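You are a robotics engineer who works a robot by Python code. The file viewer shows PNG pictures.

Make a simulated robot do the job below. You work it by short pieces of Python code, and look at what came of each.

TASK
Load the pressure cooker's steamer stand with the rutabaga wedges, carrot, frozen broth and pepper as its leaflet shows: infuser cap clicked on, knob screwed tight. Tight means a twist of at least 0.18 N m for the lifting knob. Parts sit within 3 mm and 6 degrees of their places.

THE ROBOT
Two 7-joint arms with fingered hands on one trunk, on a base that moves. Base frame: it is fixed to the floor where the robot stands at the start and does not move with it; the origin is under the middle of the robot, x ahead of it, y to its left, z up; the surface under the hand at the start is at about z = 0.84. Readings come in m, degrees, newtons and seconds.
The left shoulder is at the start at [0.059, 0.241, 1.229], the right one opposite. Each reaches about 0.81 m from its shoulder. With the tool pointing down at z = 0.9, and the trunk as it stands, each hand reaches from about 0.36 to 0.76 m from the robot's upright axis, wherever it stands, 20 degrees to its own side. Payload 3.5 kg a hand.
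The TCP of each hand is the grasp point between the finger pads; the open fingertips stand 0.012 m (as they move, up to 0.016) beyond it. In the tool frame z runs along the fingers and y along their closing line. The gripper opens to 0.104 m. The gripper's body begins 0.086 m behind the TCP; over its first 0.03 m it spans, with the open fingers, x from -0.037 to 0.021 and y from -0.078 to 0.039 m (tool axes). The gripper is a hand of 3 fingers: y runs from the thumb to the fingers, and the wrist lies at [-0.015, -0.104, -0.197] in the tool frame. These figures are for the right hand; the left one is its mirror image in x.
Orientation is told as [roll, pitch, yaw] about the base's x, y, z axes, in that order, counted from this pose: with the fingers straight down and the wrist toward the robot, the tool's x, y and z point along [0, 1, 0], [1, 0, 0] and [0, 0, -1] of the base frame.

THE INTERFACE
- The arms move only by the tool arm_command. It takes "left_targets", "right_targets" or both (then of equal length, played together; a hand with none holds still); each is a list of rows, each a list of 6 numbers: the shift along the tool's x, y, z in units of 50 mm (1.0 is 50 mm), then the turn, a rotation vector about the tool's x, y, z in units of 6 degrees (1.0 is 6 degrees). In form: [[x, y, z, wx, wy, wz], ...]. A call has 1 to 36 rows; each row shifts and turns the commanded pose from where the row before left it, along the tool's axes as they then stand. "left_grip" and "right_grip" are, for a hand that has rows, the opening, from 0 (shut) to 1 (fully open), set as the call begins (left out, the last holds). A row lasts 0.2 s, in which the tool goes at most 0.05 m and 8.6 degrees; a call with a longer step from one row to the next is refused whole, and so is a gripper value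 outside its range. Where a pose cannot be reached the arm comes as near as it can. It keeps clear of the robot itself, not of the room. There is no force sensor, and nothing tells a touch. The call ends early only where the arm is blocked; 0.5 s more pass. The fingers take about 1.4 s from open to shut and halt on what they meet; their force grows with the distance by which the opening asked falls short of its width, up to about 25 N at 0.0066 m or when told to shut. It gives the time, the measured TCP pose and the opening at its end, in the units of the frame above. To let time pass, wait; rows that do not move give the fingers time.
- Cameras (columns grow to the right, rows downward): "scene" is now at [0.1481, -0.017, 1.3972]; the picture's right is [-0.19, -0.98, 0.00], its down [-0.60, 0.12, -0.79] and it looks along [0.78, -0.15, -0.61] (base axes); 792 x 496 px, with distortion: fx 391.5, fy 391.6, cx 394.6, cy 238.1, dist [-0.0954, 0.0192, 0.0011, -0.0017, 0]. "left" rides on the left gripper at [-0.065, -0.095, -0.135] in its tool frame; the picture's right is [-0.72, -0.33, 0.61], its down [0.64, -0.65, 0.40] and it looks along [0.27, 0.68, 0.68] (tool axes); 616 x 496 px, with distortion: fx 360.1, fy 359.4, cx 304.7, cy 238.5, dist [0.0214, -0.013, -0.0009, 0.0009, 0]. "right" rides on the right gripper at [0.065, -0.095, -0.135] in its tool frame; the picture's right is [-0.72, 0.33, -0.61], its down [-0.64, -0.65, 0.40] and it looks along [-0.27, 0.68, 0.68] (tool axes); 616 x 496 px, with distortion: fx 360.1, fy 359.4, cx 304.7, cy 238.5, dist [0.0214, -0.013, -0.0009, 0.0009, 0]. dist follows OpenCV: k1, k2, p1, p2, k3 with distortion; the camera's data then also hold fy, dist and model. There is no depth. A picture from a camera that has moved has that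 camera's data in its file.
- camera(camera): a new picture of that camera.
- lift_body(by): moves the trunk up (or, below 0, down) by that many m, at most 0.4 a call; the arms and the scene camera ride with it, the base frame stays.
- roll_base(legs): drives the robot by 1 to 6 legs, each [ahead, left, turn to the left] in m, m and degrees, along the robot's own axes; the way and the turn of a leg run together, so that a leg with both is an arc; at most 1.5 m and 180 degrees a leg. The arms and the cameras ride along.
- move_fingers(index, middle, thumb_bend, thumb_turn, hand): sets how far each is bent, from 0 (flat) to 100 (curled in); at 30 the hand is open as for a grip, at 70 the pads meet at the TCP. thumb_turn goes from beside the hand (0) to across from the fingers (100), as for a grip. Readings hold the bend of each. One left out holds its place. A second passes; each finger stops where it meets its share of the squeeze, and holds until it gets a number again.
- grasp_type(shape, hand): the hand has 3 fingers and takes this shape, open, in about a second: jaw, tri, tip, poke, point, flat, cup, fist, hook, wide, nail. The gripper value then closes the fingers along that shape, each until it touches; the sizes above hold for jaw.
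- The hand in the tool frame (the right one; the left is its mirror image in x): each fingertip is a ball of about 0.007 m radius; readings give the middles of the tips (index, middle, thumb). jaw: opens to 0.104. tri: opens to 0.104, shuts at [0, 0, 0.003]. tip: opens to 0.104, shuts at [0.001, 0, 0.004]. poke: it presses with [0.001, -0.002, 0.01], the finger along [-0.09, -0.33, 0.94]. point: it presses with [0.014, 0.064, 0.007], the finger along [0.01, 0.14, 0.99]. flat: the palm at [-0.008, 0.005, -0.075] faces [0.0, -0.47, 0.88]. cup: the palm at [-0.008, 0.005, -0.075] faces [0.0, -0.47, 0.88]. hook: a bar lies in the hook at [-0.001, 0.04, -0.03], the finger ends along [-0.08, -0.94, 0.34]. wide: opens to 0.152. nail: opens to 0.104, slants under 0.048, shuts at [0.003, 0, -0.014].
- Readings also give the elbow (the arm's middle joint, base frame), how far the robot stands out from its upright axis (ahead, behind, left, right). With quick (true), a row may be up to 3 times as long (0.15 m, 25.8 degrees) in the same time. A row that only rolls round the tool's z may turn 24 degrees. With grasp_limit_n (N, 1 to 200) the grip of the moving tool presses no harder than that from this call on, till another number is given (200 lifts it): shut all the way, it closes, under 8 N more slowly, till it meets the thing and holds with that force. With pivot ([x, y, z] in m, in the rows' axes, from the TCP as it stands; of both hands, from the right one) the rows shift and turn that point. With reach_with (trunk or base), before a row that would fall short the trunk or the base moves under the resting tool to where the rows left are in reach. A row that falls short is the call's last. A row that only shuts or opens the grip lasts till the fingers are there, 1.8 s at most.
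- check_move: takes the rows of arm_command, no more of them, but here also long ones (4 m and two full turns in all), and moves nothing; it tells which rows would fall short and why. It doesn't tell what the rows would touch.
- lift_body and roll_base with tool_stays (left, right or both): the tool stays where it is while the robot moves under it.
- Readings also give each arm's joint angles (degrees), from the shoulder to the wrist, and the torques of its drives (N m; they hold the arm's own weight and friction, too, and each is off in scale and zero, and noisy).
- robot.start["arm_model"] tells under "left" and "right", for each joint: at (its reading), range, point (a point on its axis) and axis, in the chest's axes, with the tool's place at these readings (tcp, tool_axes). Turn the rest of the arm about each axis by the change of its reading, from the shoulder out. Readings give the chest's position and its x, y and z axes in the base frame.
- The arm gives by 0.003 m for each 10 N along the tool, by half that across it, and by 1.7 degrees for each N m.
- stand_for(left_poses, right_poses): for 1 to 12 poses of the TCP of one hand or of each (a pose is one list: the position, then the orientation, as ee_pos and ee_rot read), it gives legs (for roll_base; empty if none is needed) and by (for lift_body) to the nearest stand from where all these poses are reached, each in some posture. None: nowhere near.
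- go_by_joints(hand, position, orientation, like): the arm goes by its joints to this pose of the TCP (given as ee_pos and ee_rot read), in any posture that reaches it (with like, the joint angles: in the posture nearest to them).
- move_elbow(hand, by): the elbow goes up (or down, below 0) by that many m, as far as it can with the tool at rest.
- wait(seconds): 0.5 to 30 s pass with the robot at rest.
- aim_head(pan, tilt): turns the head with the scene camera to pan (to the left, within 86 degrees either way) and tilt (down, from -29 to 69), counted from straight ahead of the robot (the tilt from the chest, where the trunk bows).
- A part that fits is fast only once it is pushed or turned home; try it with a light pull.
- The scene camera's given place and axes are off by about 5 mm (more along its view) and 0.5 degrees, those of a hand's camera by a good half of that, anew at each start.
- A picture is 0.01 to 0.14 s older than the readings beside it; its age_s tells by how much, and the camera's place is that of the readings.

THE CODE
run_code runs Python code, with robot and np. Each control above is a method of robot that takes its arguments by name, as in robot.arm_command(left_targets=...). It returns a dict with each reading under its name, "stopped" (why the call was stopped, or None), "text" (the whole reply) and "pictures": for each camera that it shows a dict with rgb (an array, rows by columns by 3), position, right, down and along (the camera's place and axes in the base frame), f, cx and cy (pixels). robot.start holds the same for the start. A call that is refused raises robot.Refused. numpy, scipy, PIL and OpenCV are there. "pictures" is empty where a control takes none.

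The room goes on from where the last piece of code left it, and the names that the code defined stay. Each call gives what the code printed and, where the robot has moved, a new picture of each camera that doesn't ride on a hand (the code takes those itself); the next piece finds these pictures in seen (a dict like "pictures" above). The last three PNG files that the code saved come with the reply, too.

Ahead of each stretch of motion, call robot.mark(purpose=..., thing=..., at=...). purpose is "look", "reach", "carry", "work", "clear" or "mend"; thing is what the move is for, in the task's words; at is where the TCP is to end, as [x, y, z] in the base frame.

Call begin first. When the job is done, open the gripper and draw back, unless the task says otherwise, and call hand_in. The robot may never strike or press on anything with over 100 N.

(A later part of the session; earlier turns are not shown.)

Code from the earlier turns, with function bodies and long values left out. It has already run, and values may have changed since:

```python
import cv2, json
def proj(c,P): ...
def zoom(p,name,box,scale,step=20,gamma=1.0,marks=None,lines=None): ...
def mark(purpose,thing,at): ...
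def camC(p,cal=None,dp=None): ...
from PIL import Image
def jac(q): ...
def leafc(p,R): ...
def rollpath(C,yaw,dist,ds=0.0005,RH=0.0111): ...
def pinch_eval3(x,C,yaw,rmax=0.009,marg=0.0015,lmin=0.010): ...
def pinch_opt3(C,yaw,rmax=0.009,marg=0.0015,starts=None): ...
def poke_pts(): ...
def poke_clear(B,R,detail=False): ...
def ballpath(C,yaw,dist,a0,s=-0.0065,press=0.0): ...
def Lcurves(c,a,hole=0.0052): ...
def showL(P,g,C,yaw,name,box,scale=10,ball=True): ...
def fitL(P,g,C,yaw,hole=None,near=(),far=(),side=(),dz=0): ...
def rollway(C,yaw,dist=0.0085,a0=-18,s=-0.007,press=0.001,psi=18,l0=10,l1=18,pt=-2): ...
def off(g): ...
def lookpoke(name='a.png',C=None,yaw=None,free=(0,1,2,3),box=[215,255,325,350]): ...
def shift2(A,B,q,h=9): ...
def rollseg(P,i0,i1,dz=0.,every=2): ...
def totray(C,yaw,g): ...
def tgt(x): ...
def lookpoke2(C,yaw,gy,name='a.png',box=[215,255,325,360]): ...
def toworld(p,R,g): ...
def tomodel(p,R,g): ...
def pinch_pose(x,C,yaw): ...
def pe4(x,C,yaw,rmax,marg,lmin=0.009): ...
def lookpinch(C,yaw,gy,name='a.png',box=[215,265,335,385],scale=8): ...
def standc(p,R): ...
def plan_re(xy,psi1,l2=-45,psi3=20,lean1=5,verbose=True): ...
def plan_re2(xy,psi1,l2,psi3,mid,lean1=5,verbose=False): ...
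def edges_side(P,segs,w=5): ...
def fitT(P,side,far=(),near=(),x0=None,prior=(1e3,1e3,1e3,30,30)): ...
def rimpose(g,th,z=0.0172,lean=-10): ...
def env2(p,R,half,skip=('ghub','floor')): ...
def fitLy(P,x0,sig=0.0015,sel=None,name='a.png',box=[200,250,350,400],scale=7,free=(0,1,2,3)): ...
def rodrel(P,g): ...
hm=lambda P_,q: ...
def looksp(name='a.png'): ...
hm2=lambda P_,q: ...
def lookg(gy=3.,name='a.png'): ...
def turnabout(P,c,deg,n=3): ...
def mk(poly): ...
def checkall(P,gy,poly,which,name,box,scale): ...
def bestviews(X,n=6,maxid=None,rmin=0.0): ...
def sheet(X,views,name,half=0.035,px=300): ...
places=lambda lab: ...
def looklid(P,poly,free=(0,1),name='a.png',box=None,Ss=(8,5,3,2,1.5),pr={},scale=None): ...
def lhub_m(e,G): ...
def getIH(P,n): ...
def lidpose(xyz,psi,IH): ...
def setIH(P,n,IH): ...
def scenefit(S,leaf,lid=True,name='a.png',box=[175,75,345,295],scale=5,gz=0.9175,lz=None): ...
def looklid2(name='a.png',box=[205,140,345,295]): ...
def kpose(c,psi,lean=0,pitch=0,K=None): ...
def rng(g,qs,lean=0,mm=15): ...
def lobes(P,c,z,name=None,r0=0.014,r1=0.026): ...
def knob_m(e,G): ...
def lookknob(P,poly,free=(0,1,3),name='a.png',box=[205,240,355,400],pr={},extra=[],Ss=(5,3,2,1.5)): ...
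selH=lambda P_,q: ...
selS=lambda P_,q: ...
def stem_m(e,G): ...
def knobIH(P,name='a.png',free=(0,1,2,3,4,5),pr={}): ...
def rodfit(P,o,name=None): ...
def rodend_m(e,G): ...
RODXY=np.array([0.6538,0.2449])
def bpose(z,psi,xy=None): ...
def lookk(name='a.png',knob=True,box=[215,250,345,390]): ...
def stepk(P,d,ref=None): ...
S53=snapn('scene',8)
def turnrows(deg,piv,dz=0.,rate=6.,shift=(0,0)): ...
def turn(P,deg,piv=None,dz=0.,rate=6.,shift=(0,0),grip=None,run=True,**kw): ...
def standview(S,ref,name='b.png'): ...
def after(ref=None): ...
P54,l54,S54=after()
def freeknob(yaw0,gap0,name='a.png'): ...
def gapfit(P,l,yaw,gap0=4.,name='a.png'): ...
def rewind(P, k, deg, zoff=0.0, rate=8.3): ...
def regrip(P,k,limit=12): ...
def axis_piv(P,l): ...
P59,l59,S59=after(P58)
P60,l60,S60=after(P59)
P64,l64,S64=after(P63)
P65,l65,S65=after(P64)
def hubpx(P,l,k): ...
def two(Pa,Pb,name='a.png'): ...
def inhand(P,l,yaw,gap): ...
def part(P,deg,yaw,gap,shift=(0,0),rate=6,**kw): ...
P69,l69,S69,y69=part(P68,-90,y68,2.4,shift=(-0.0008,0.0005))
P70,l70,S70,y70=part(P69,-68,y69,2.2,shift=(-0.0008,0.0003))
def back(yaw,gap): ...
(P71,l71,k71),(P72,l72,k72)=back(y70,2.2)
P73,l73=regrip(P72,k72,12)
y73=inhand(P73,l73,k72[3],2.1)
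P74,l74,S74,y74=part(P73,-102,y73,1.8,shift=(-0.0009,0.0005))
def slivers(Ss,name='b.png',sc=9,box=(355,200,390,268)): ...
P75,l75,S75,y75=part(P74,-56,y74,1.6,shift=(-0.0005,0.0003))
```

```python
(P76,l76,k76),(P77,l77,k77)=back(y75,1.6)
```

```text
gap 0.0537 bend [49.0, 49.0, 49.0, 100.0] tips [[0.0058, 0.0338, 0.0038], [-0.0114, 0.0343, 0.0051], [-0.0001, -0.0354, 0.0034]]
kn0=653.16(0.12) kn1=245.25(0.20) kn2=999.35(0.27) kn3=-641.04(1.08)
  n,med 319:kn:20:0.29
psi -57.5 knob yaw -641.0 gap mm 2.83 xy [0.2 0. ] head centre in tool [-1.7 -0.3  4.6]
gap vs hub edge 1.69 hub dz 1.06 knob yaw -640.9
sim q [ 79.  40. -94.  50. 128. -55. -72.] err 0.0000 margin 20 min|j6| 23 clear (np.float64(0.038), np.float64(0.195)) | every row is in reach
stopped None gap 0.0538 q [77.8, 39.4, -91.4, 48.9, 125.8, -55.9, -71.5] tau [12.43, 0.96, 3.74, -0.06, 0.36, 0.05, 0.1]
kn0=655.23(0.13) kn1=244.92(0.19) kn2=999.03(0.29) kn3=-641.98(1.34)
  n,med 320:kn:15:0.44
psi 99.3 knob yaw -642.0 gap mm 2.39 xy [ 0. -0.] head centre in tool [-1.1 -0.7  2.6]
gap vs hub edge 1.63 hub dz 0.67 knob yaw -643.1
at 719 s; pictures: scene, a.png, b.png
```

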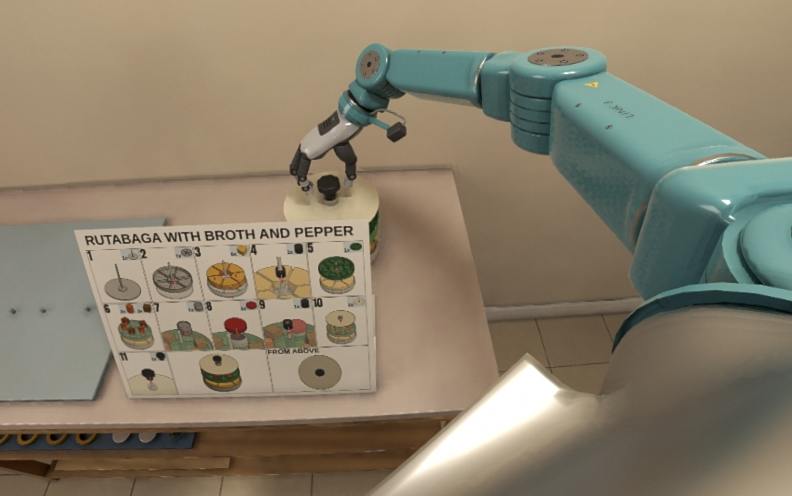

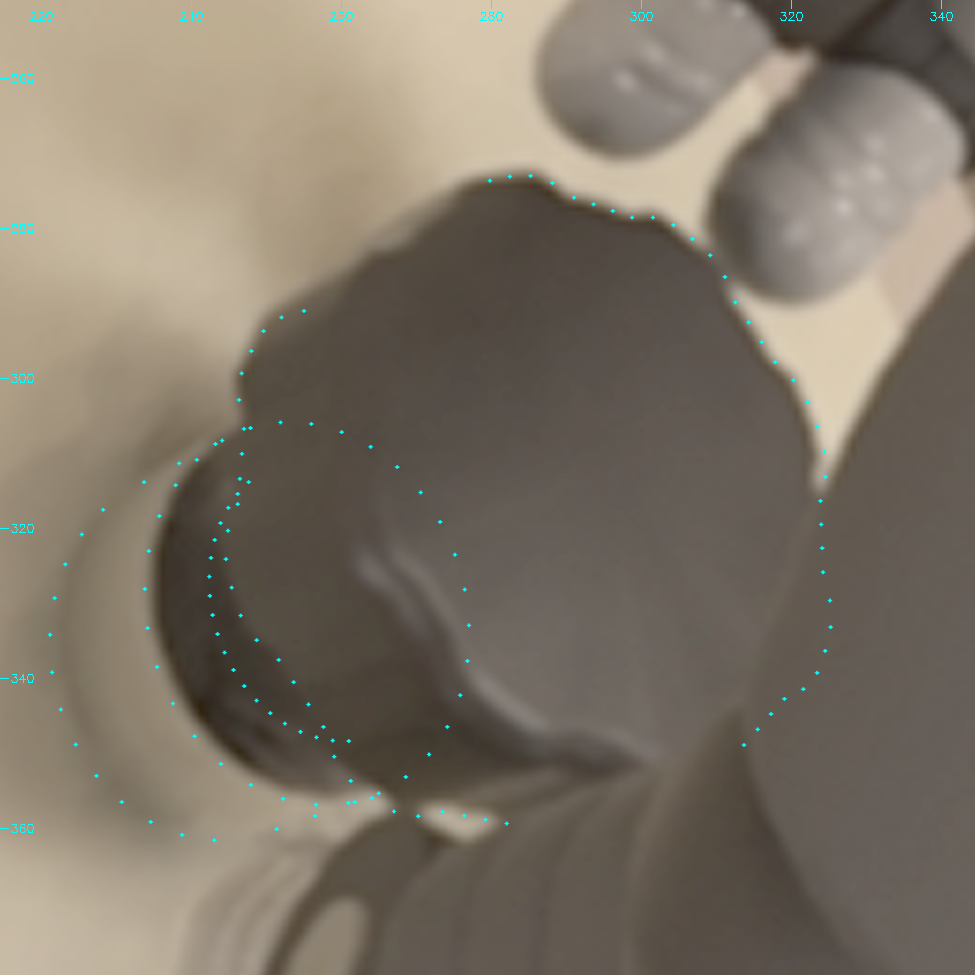

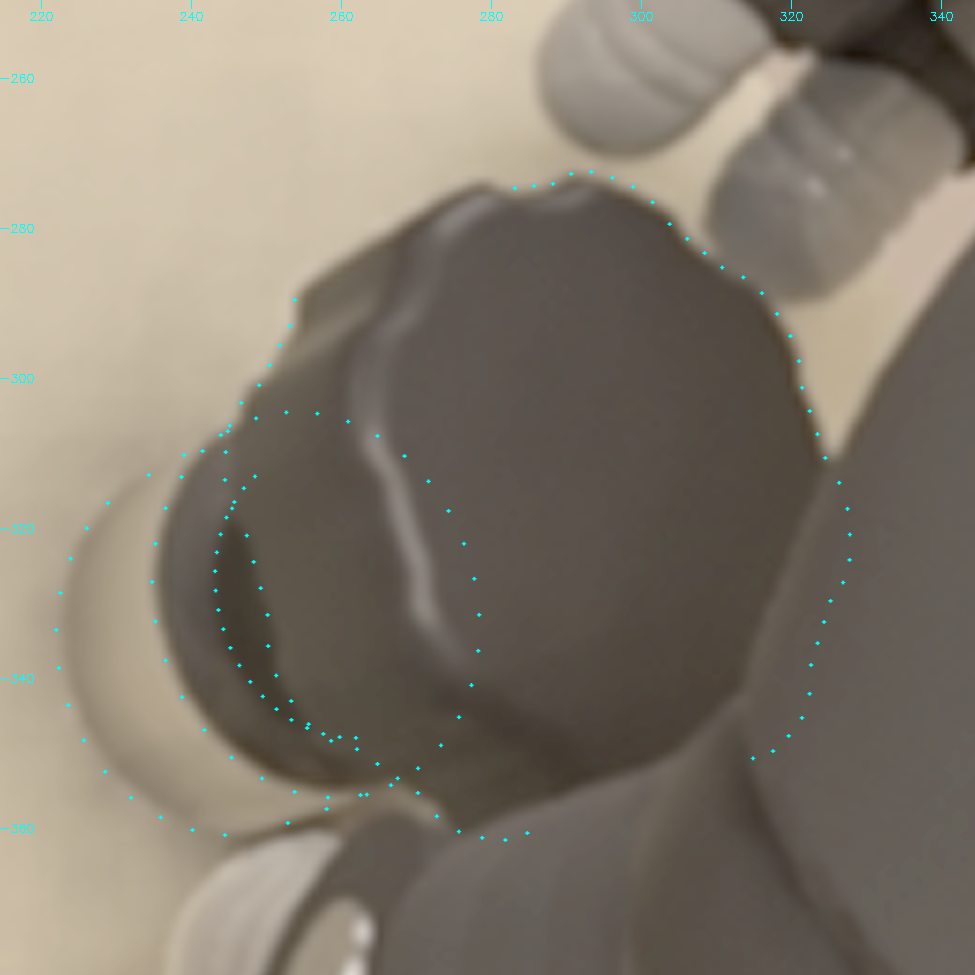

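```python
mark('work','knob',[0.654,0.245,1.026])
P78,l78=regrip(P77,k77,12); y78=inhand(P78,l78,k77[3],1.6); print(axis_piv(P78,l78)*1000)
P79,l79,S79,y79=part(P78,-78,y78,1.4,shift=(-0.0007,0.0003))
slivers([S54,S69,S74,S79])
```

```text
gap 0.0336 [[0.0054, 0.0228, 0.0039], [-0.012, 0.0233, 0.0043], [-0.0004, -0.027, 0.0034]]
ld0=654.32(0.14) ld1=244.48(0.20) ld2=978.17(0.53) ld4=0.11(0.25) ld5=0.23(0.28)
  n,med 321:ld:32:0.10
psi 99.4 knob bottom (by hand) minus hub top [-0.2  0.9  1.9]
psi 99.4 knob yaw -643.5 in hand -742.9
[-1.5027 -1.7858 27.9878]
sim q [  92.   42. -116.   87.   48.  -50.   82.] err 0.0000 margin 24 min|j6| 23 clear (np.float64(0.037), np.float64(0.195)) | every row is in reach
stopped None gap 0.0336 q [88.7, 43.1, -111.8, 86.1, 46.4, -51.6, 79.7] tau [11.21, -0.41, 4.15, 0.11, -0.13, -0.03, 0.01]
ld0=654.30(0.16) ld1=245.46(0.15) ld2=977.13(0.30) ld4=0.32(0.21) ld5=-0.27(0.26)
  n,med 322:ld:35:0.16
psi 21.4 knob bottom (by hand) minus hub top [0.8 1.1 2.2]
psi 21.4 knob yaw -721.7 in hand -743.2
axis in tool [-2.3 -2.3 28. ] tips [[0.0075, 0.0224, 0.0039], [-0.0119, 0.0241, 0.0041], [0.0001, -0.0257, 0.0039]]
at 724 s; pictures: scene, a.png, b.png
```

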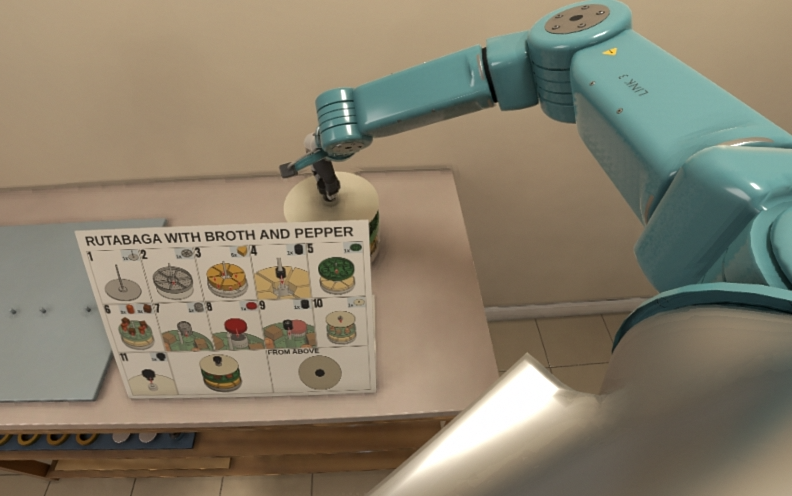

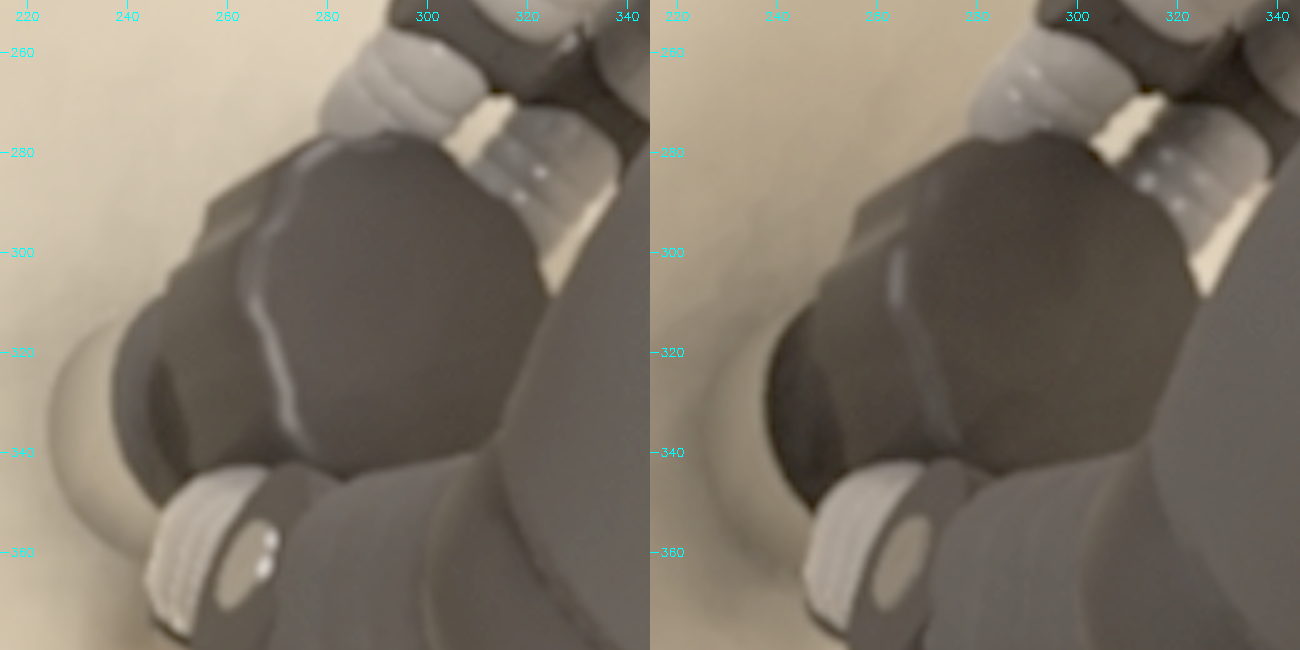

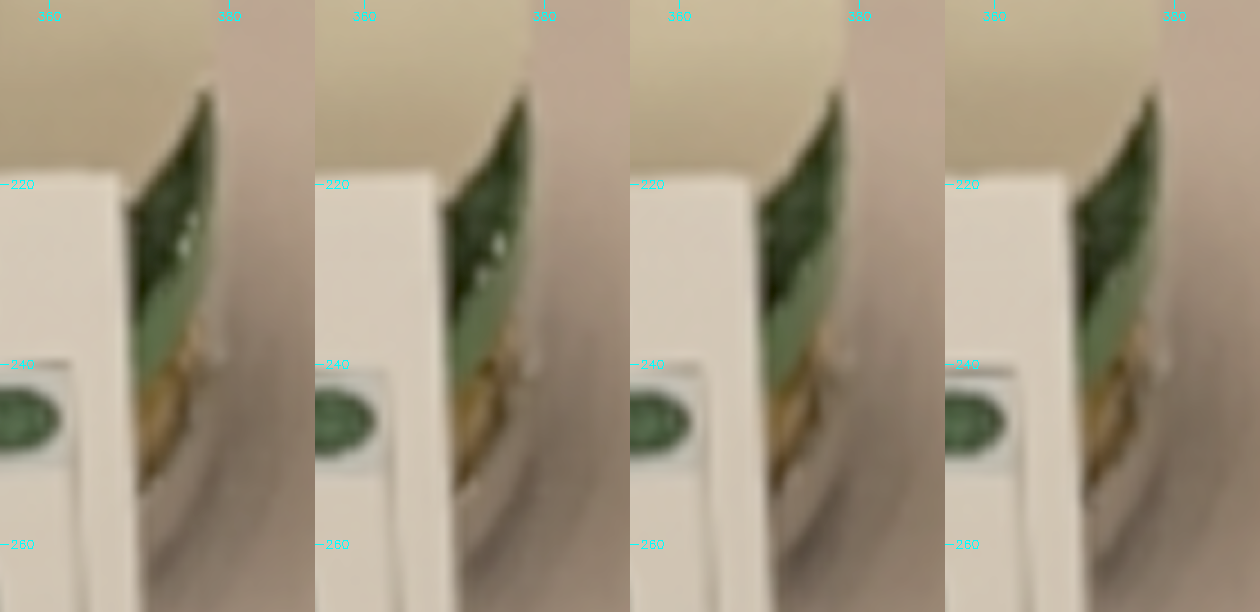

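```python
P80,l80,S80,y80=part(P79,-79,y79,1.2,shift=(-0.0008,0.0003))
slivers([S65,S70,S75,S80])
```

```text
sim q [  82.   12. -102.   40.   61.  -95.  124.] err 0.0001 margin 20 min|j6| 51 clear (np.float64(0.039), np.float64(0.189)) | every row is in reach
stopped None gap 0.033 q [81.2, 12.4, -100.7, 39.6, 60.5, -95.1, 123.1] tau [12.53, -0.27, 2.43, -0.23, -0.06, -0.85, -0.04]
ld0=651.61(0.17) ld1=244.83(0.13) ld2=978.33(0.29) ld4=-0.23(0.26) ld5=-0.37(0.23)
  n,med 324:ld:32:0.12
psi -57.5 knob bottom (by hand) minus hub top [ 1.8 -0.5  2.1]
psi -57.5 knob yaw -800.3 in hand -742.8
axis in tool [-3.  -2.4 28. ] tips [[0.005, 0.0229, 0.0041], [-0.0119, 0.0241, 0.0041], [0.0001, -0.0257, 0.0039]]
at 728 s; pictures: scene, a.png, b.png
```

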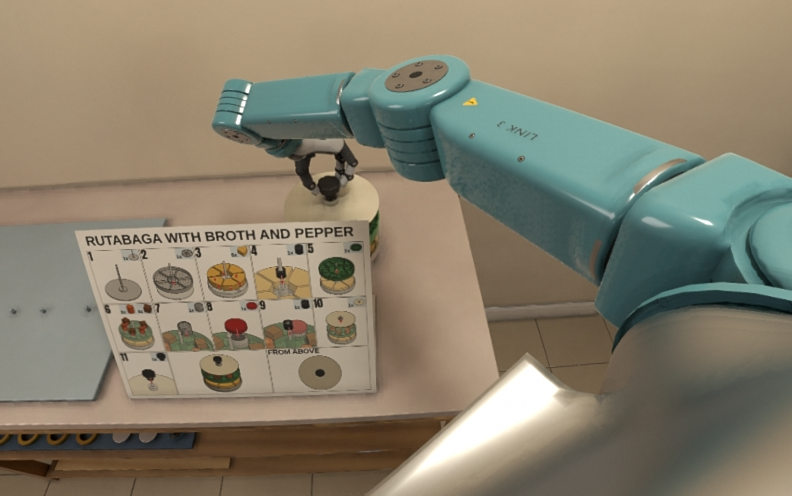

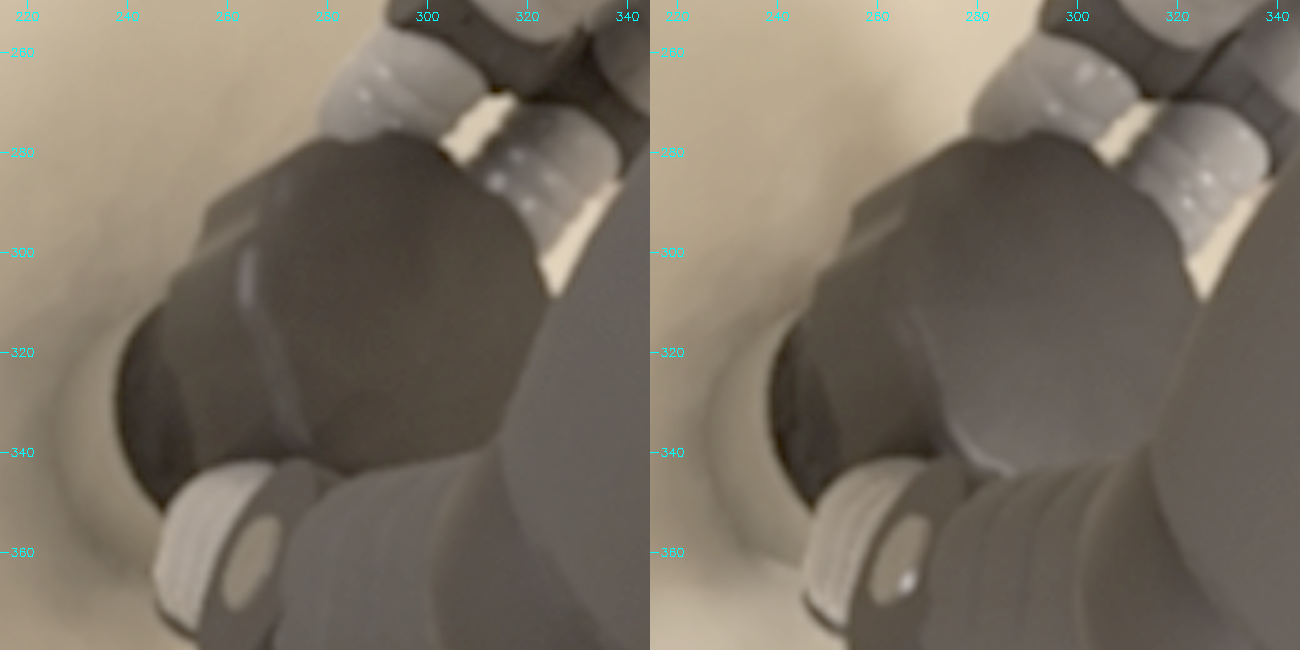

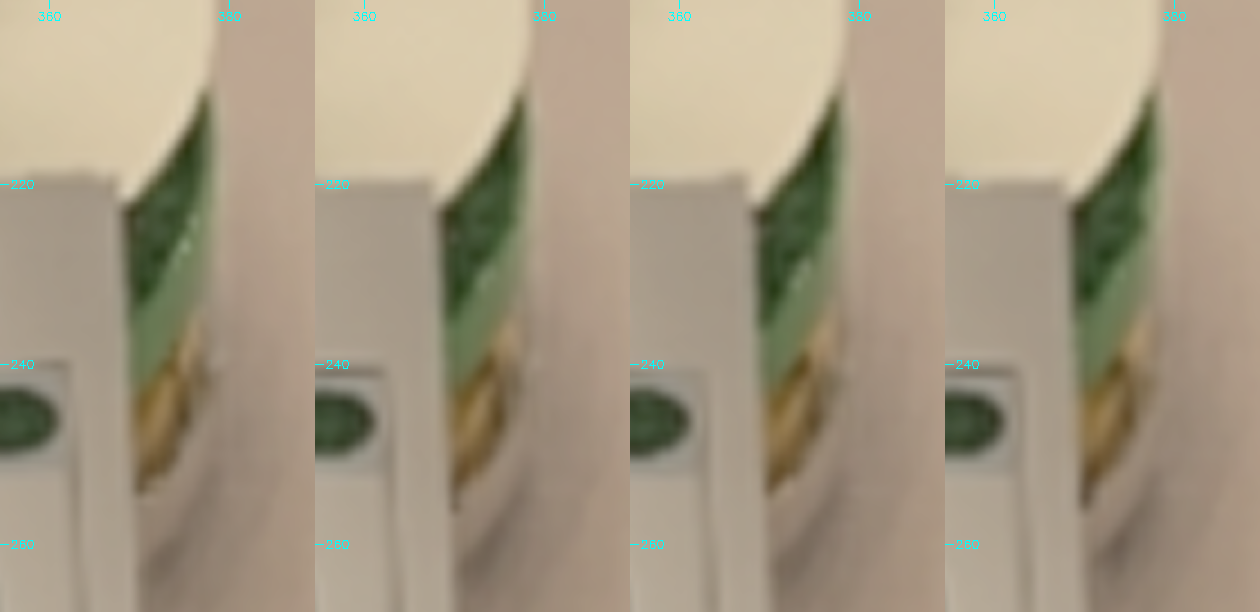

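```python
(P81,l81,k81),(P82,l82,k82)=back(y80+2,1.0)
```

```text
gap 0.053 bend [49.0, 49.0, 50.0, 100.0] tips [[0.0063, 0.0344, 0.0038], [-0.0111, 0.0337, 0.0038], [-0.0002, -0.0358, 0.0022]]
kn0=652.60(0.16) kn1=245.61(0.20) kn2=998.09(0.31) kn3=-792.90(1.71)
  n,med 326:kn:15:0.45
psi -57.6 knob yaw -792.9 gap mm 2.36 xy [0. 0.] head centre in tool [-1.7 -1.3  2.7]
gap vs hub edge 1.31 hub dz 1.00 knob yaw -793.1
sim q [ 78.  40. -92.  49. 127. -56. -73.] err 0.0000 margin 19 min|j6| 24 clear (np.float64(0.036), np.float64(0.192)) | every row is in reach
stopped None gap 0.0532 q [76.5, 38.6, -89.1, 47.1, 124.9, -57.3, -72.7] tau [13.01, 1.21, 3.68, 0.27, 0.37, 0.11, 0.08]
kn0=654.81(0.13) kn1=245.92(0.19) kn2=997.58(0.27) kn3=-797.05(1.07)
  n,med 327:kn:22:0.36
psi 100.1 knob yaw -797.0 gap mm 1.49 xy [ 0.2 -0.1] head centre in tool [-1.2 -1.5  3.7]
gap vs hub edge 0.86 hub dz 0.53 knob yaw -796.6
at 734 s; pictures: scene, a.png, b.png
```

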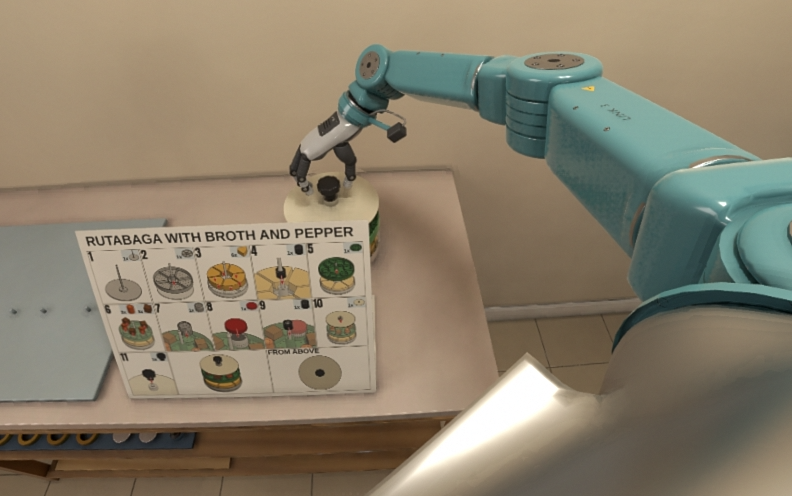

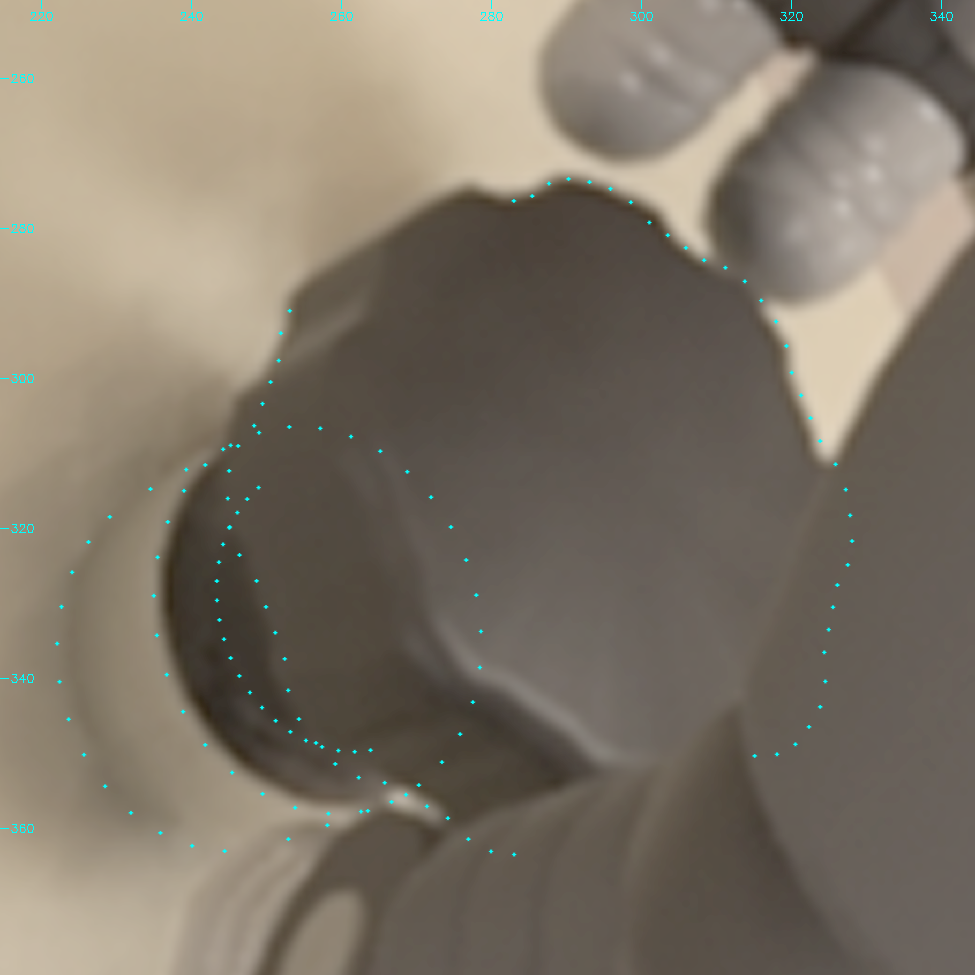

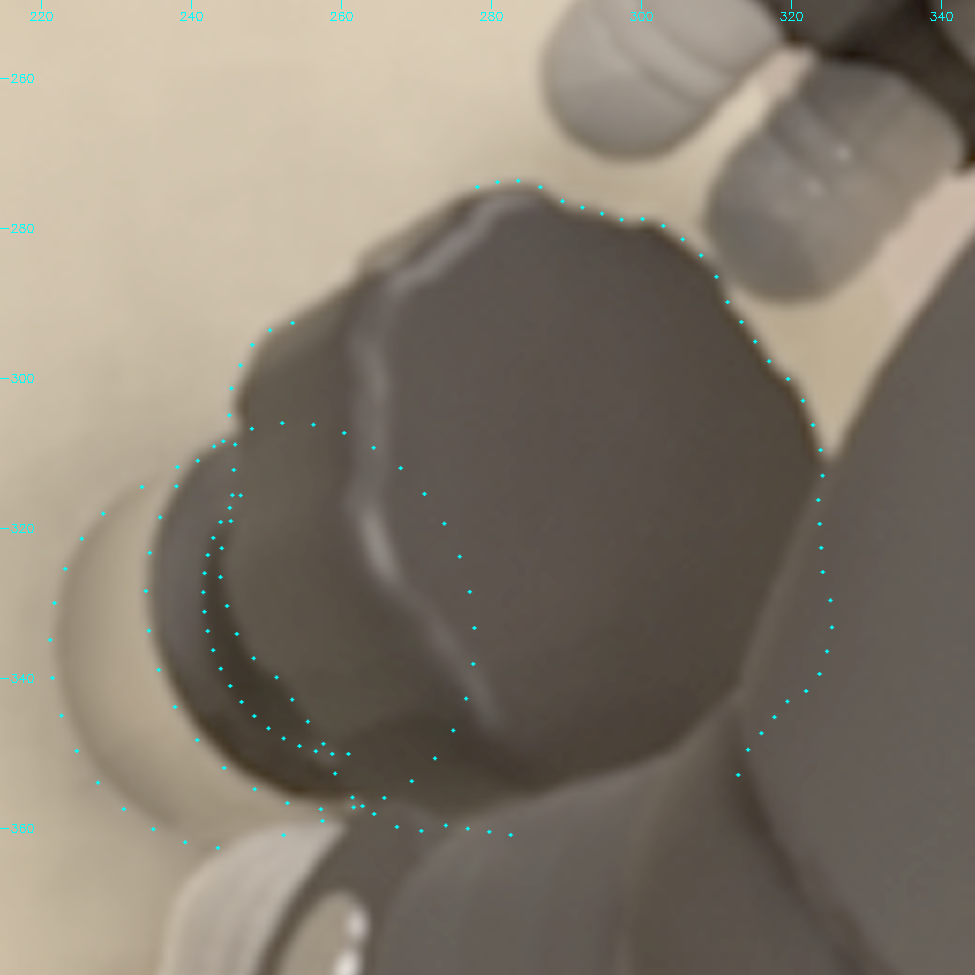

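```python
mark('work','knob',[0.654,0.245,1.025])
P83,l83=regrip(P82,k82,12); y83=inhand(P83,l83,k82[3],1.0); print(axis_piv(P83,l83)*1000)
P84,l84,S84,y84=part(P83,-60,y83,0.8,shift=(-0.0005,0.0003))
slivers([S53,S54,S79,S84])
```

```text
gap 0.0352 [[0.0066, 0.0245, 0.0038], [-0.0102, 0.0249, 0.0039], [-0.0002, -0.0272, 0.003]]
ld0=654.63(0.14) ld1=246.09(0.20) ld2=978.29(0.48) ld4=0.19(0.25) ld5=0.16(0.27)
  n,med 328:ld:32:0.12
psi 100.0 knob bottom (by hand) minus hub top [1.1 1.  2.6]
psi 100.0 knob yaw -797.5 in hand -897.5
[-0.2018 -1.6302 27.9686]
sim q [  91.   46. -116.   84.   56.  -36.   57.] err 0.0000 margin 28 min|j6| 25 clear (np.float64(0.04), np.float64(0.196)) | every row is in reach
stopped None gap 0.0328 q [91.8, 45.9, -117.5, 84.4, 55.1, -34.6, 58.3] tau [9.89, -0.83, 4.3, 0.05, 0.01, 0.07, 0.1]
ld0=655.03(0.13) ld1=244.24(0.21) ld2=978.53(0.37) ld4=0.29(0.19) ld5=-0.12(0.30)
  n,med 329:ld:31:0.13
psi 40.1 knob bottom (by hand) minus hub top [1.1 0.2 2.4]
psi 40.1 knob yaw -857.1 in hand -897.2
axis in tool [-1. -2. 28.] tips [[0.0061, 0.0229, 0.004], [-0.0118, 0.023, 0.004], [-0.0016, -0.0262, 0.0024]]
at 738 s; pictures: scene, a.png, b.png
```

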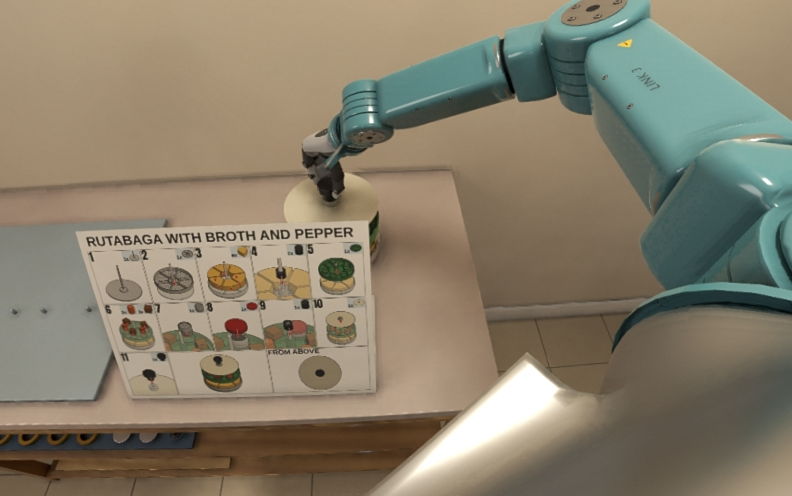

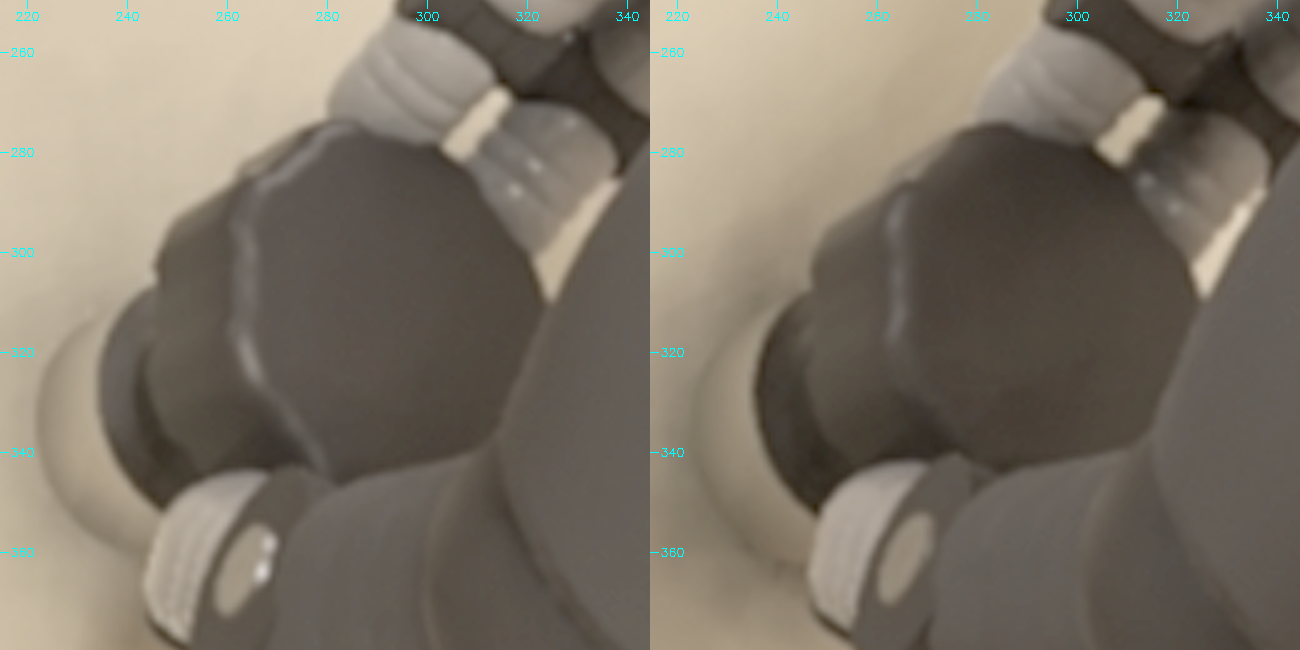

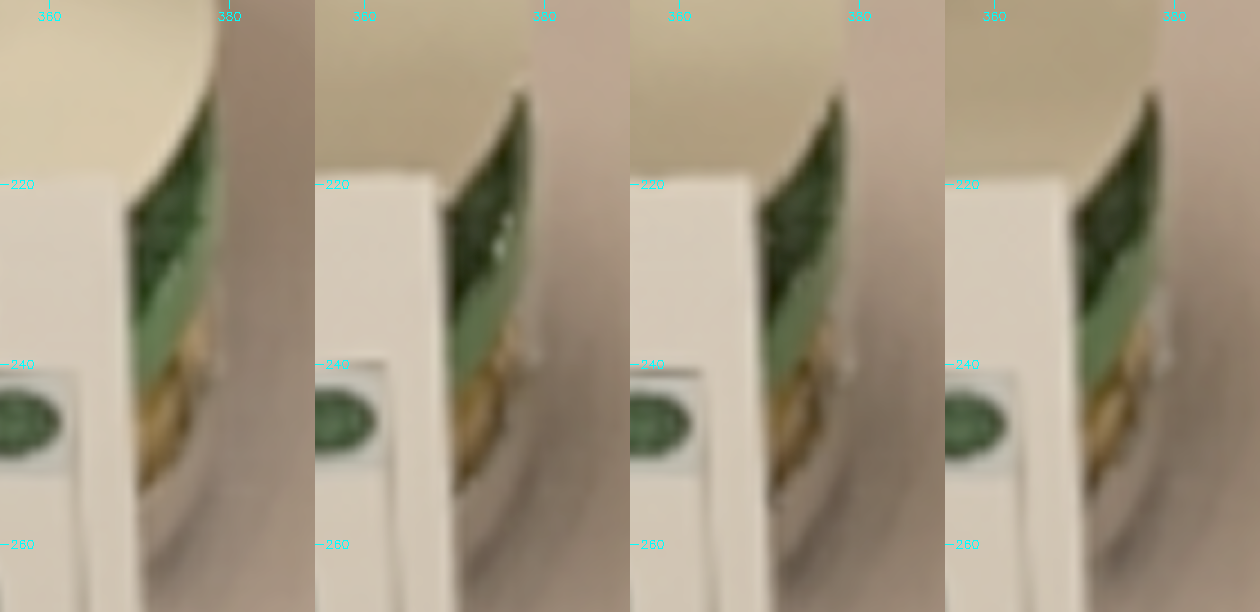

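```python
P85,l85,S85,y85=part(P84,-40,y84,0.7,shift=(-0.0004,0.0003))
slivers([S59,S64,S74,S85])
```

```text
sim q [  88.   36. -112.   82.   48.  -66.   98.] err 0.0000 margin 29 min|j6| 34 clear (np.float64(0.038), np.float64(0.191)) | every row is in reach
stopped None gap 0.0324 q [88.9, 36.4, -112.7, 82.2, 48.0, -65.9, 99.0] tau [10.06, -0.41, 4.24, -0.22, -0.12, 0.01, 0.06]
ld0=653.84(0.19) ld1=244.42(0.11) ld2=978.32(0.30) ld4=0.08(0.26) ld5=-0.36(0.20)
  n,med 331:ld:34:0.11
psi 0.1 knob bottom (by hand) minus hub top [ 1.1 -0.   2.2]
psi 0.1 knob yaw -901.6 in hand -901.8
axis in tool [-1.6 -2.1 28. ] tips [[0.0061, 0.0229, 0.004], [-0.0118, 0.023, 0.004], [-0.0002, -0.0259, 0.003]]
at 740 s; pictures: scene, a.png, b.png
```

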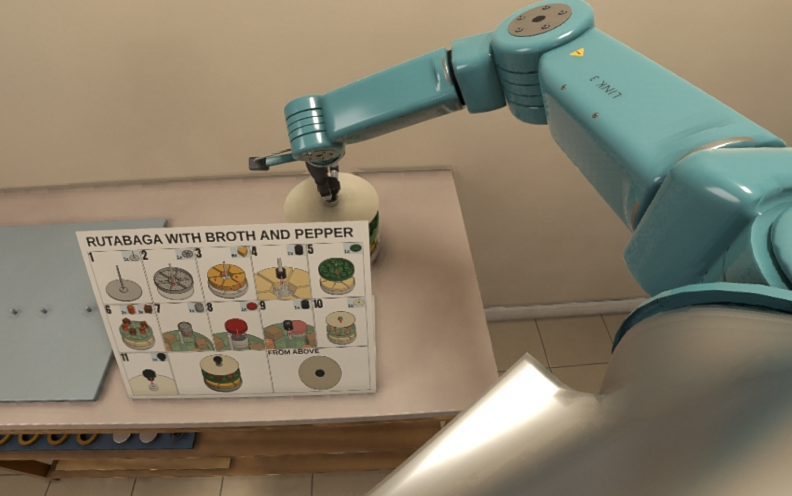

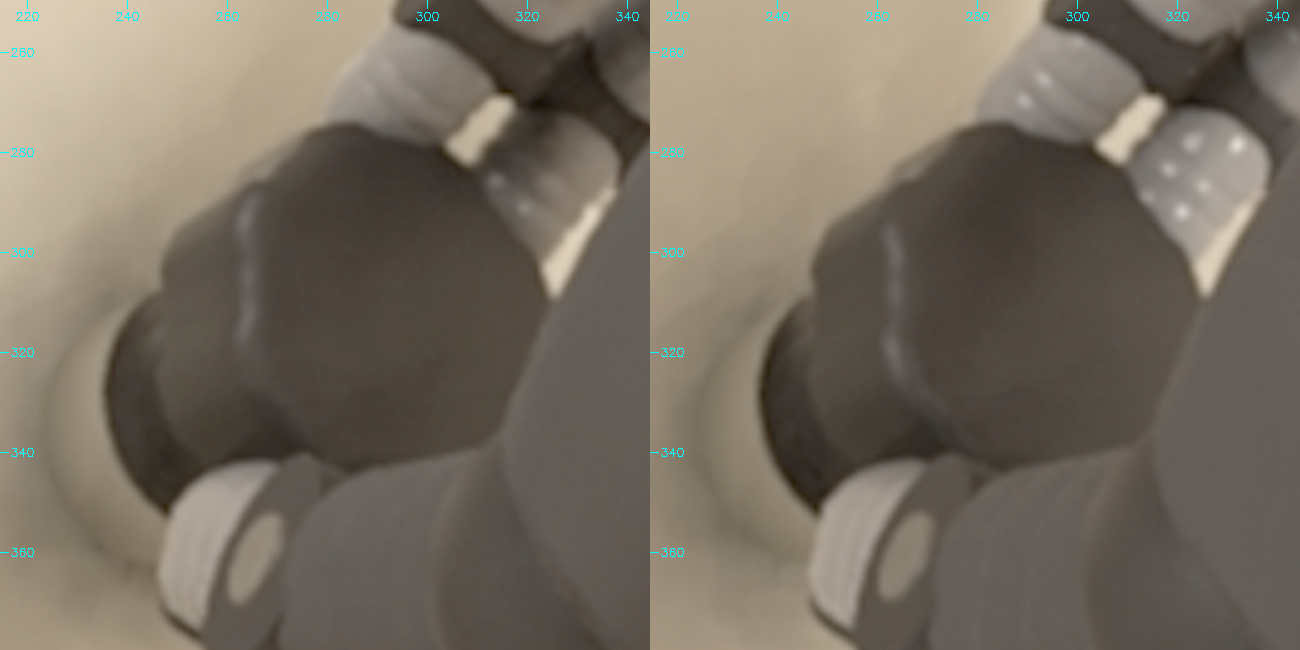

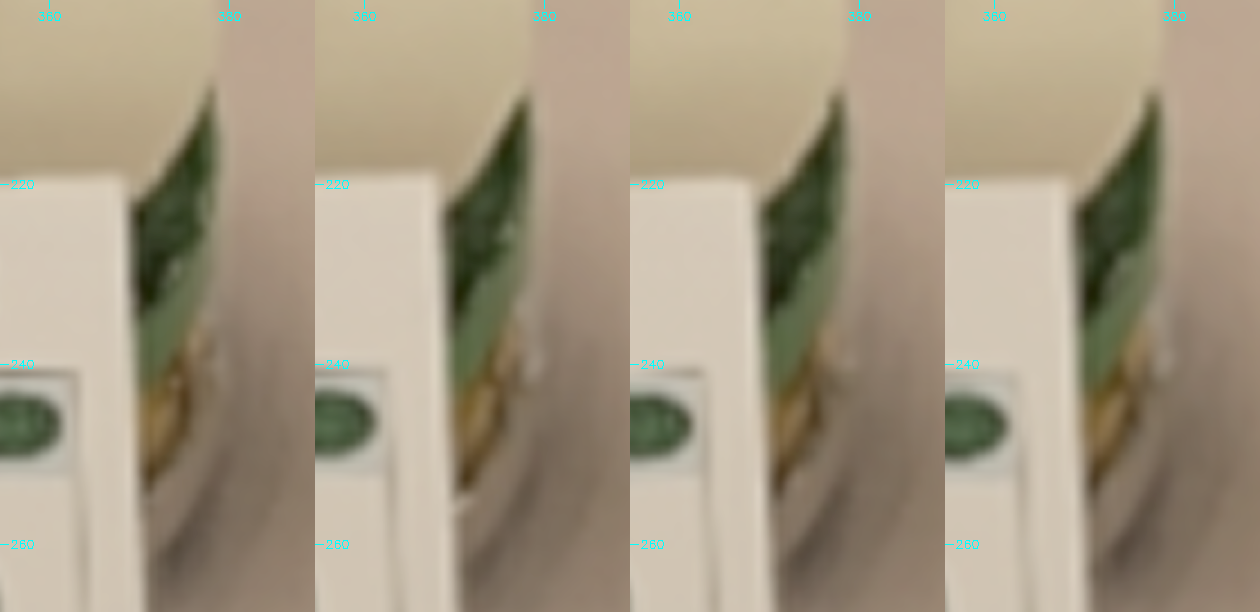

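```python
P86,l86,S86,y86=part(P85,-30,y84-40,0.6,shift=(-0.0003,0.0002))
slivers([S74,S85,S80,S86])
```

```text
sim q [  86.   25. -109.   67.   56.  -83.  116.] err 0.0001 margin 31 min|j6| 65 clear (np.float64(0.052), np.float64(0.186)) | every row is in reach
stopped None gap 0.0324 q [85.1, 25.6, -107.0, 66.8, 55.2, -84.1, 114.9] tau [11.68, -0.64, 3.95, -0.14, -0.15, 0.0, 0.1]
ld0=651.09(0.19) ld1=244.24(0.09) ld2=977.53(0.28) ld4=-0.13(0.30) ld5=-0.39(0.18)
  n,med 333:ld:32:0.13
psi -29.9 knob bottom (by hand) minus hub top [ 1.  -0.3  2.2]
psi -29.9 knob yaw -932.8 in hand -902.8
axis in tool [-1.9 -2.1 28. ] tips [[0.0061, 0.0229, 0.004], [-0.0118, 0.023, 0.004], [0.0007, -0.025, 0.0031]]
at 742 s; pictures: scene, a.png, b.png
```

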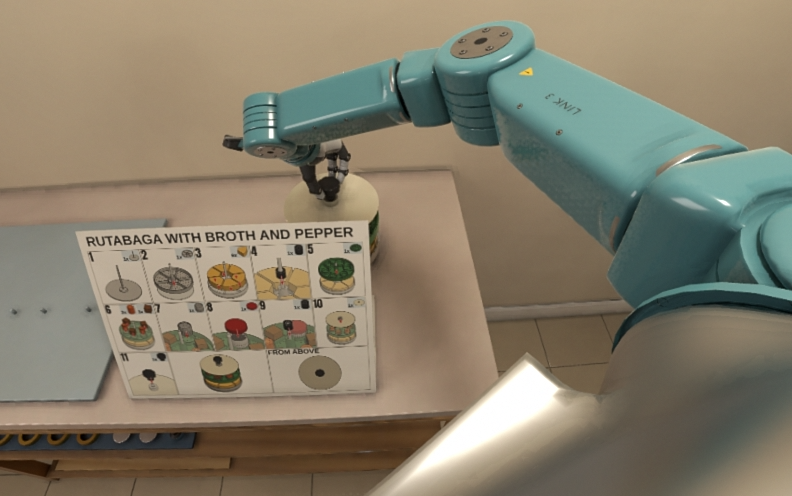

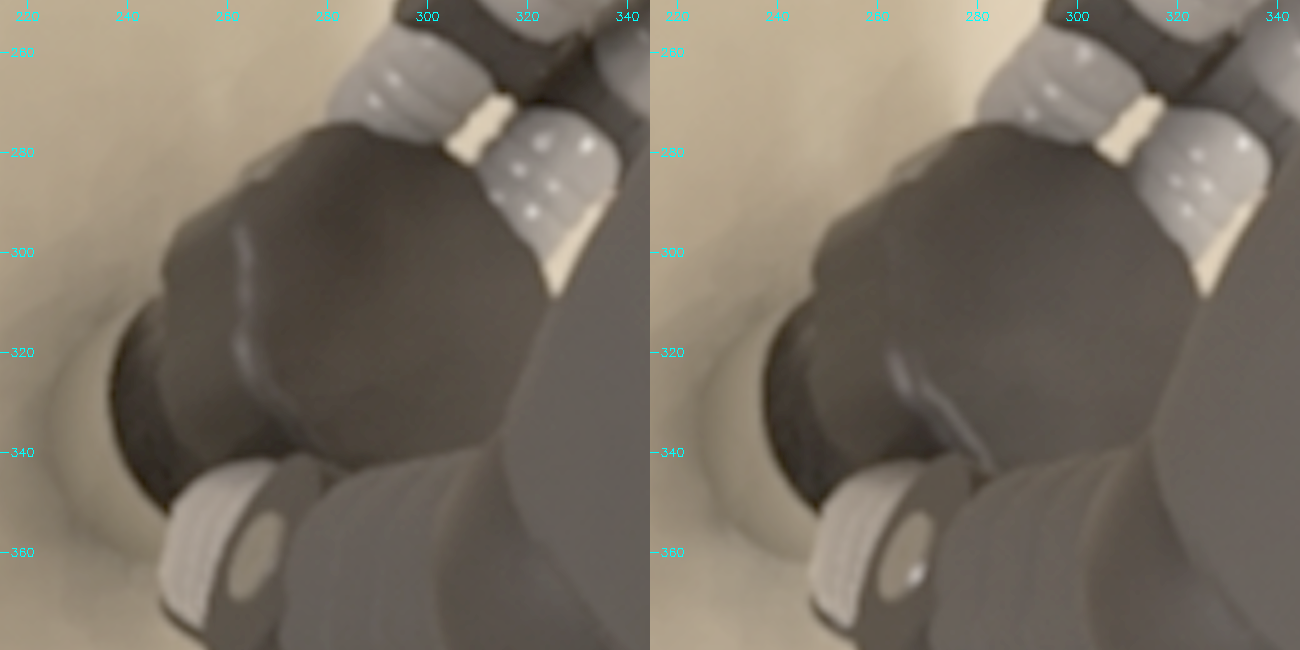

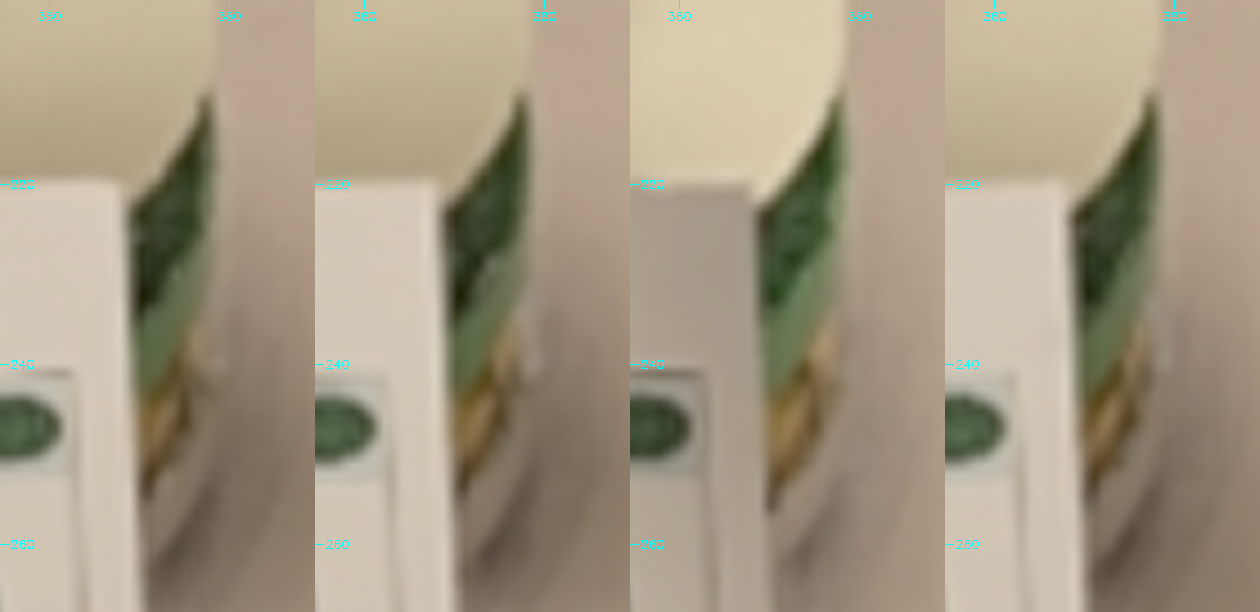

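```python
P87,l87,S87,y87=part(P86,-28,y84-70,0.5,shift=(-0.0003,0.0002))
slivers([S70,S75,S80,S87])
```

```text
sim q [  82.   12. -103.   40.   63.  -95.  124.] err 0.0001 margin 20 min|j6| 84 clear (np.float64(0.062), np.float64(0.194)) | every row is in reach
stopped None gap 0.0317 q [82.4, 12.4, -103.6, 39.9, 63.8, -94.4, 123.6] tau [11.88, -0.74, 2.84, -0.33, -0.05, -0.16, 0.1]
ld0=651.92(0.17) ld1=246.47(0.12) ld2=977.61(0.28) ld4=-0.18(0.26) ld5=-0.27(0.22)
  n,med 335:ld:32:0.12
psi -57.8 knob bottom (by hand) minus hub top [ 0.1 -1.   2.3]
psi -57.8 knob yaw -960.1 in hand -902.2
axis in tool [-1.3 -1.9 28. ] tips [[0.0061, 0.0229, 0.004], [-0.0112, 0.0236, 0.0038], [0.001, -0.0267, 0.0028]]
at 743 s; pictures: scene, a.png, b.png
```

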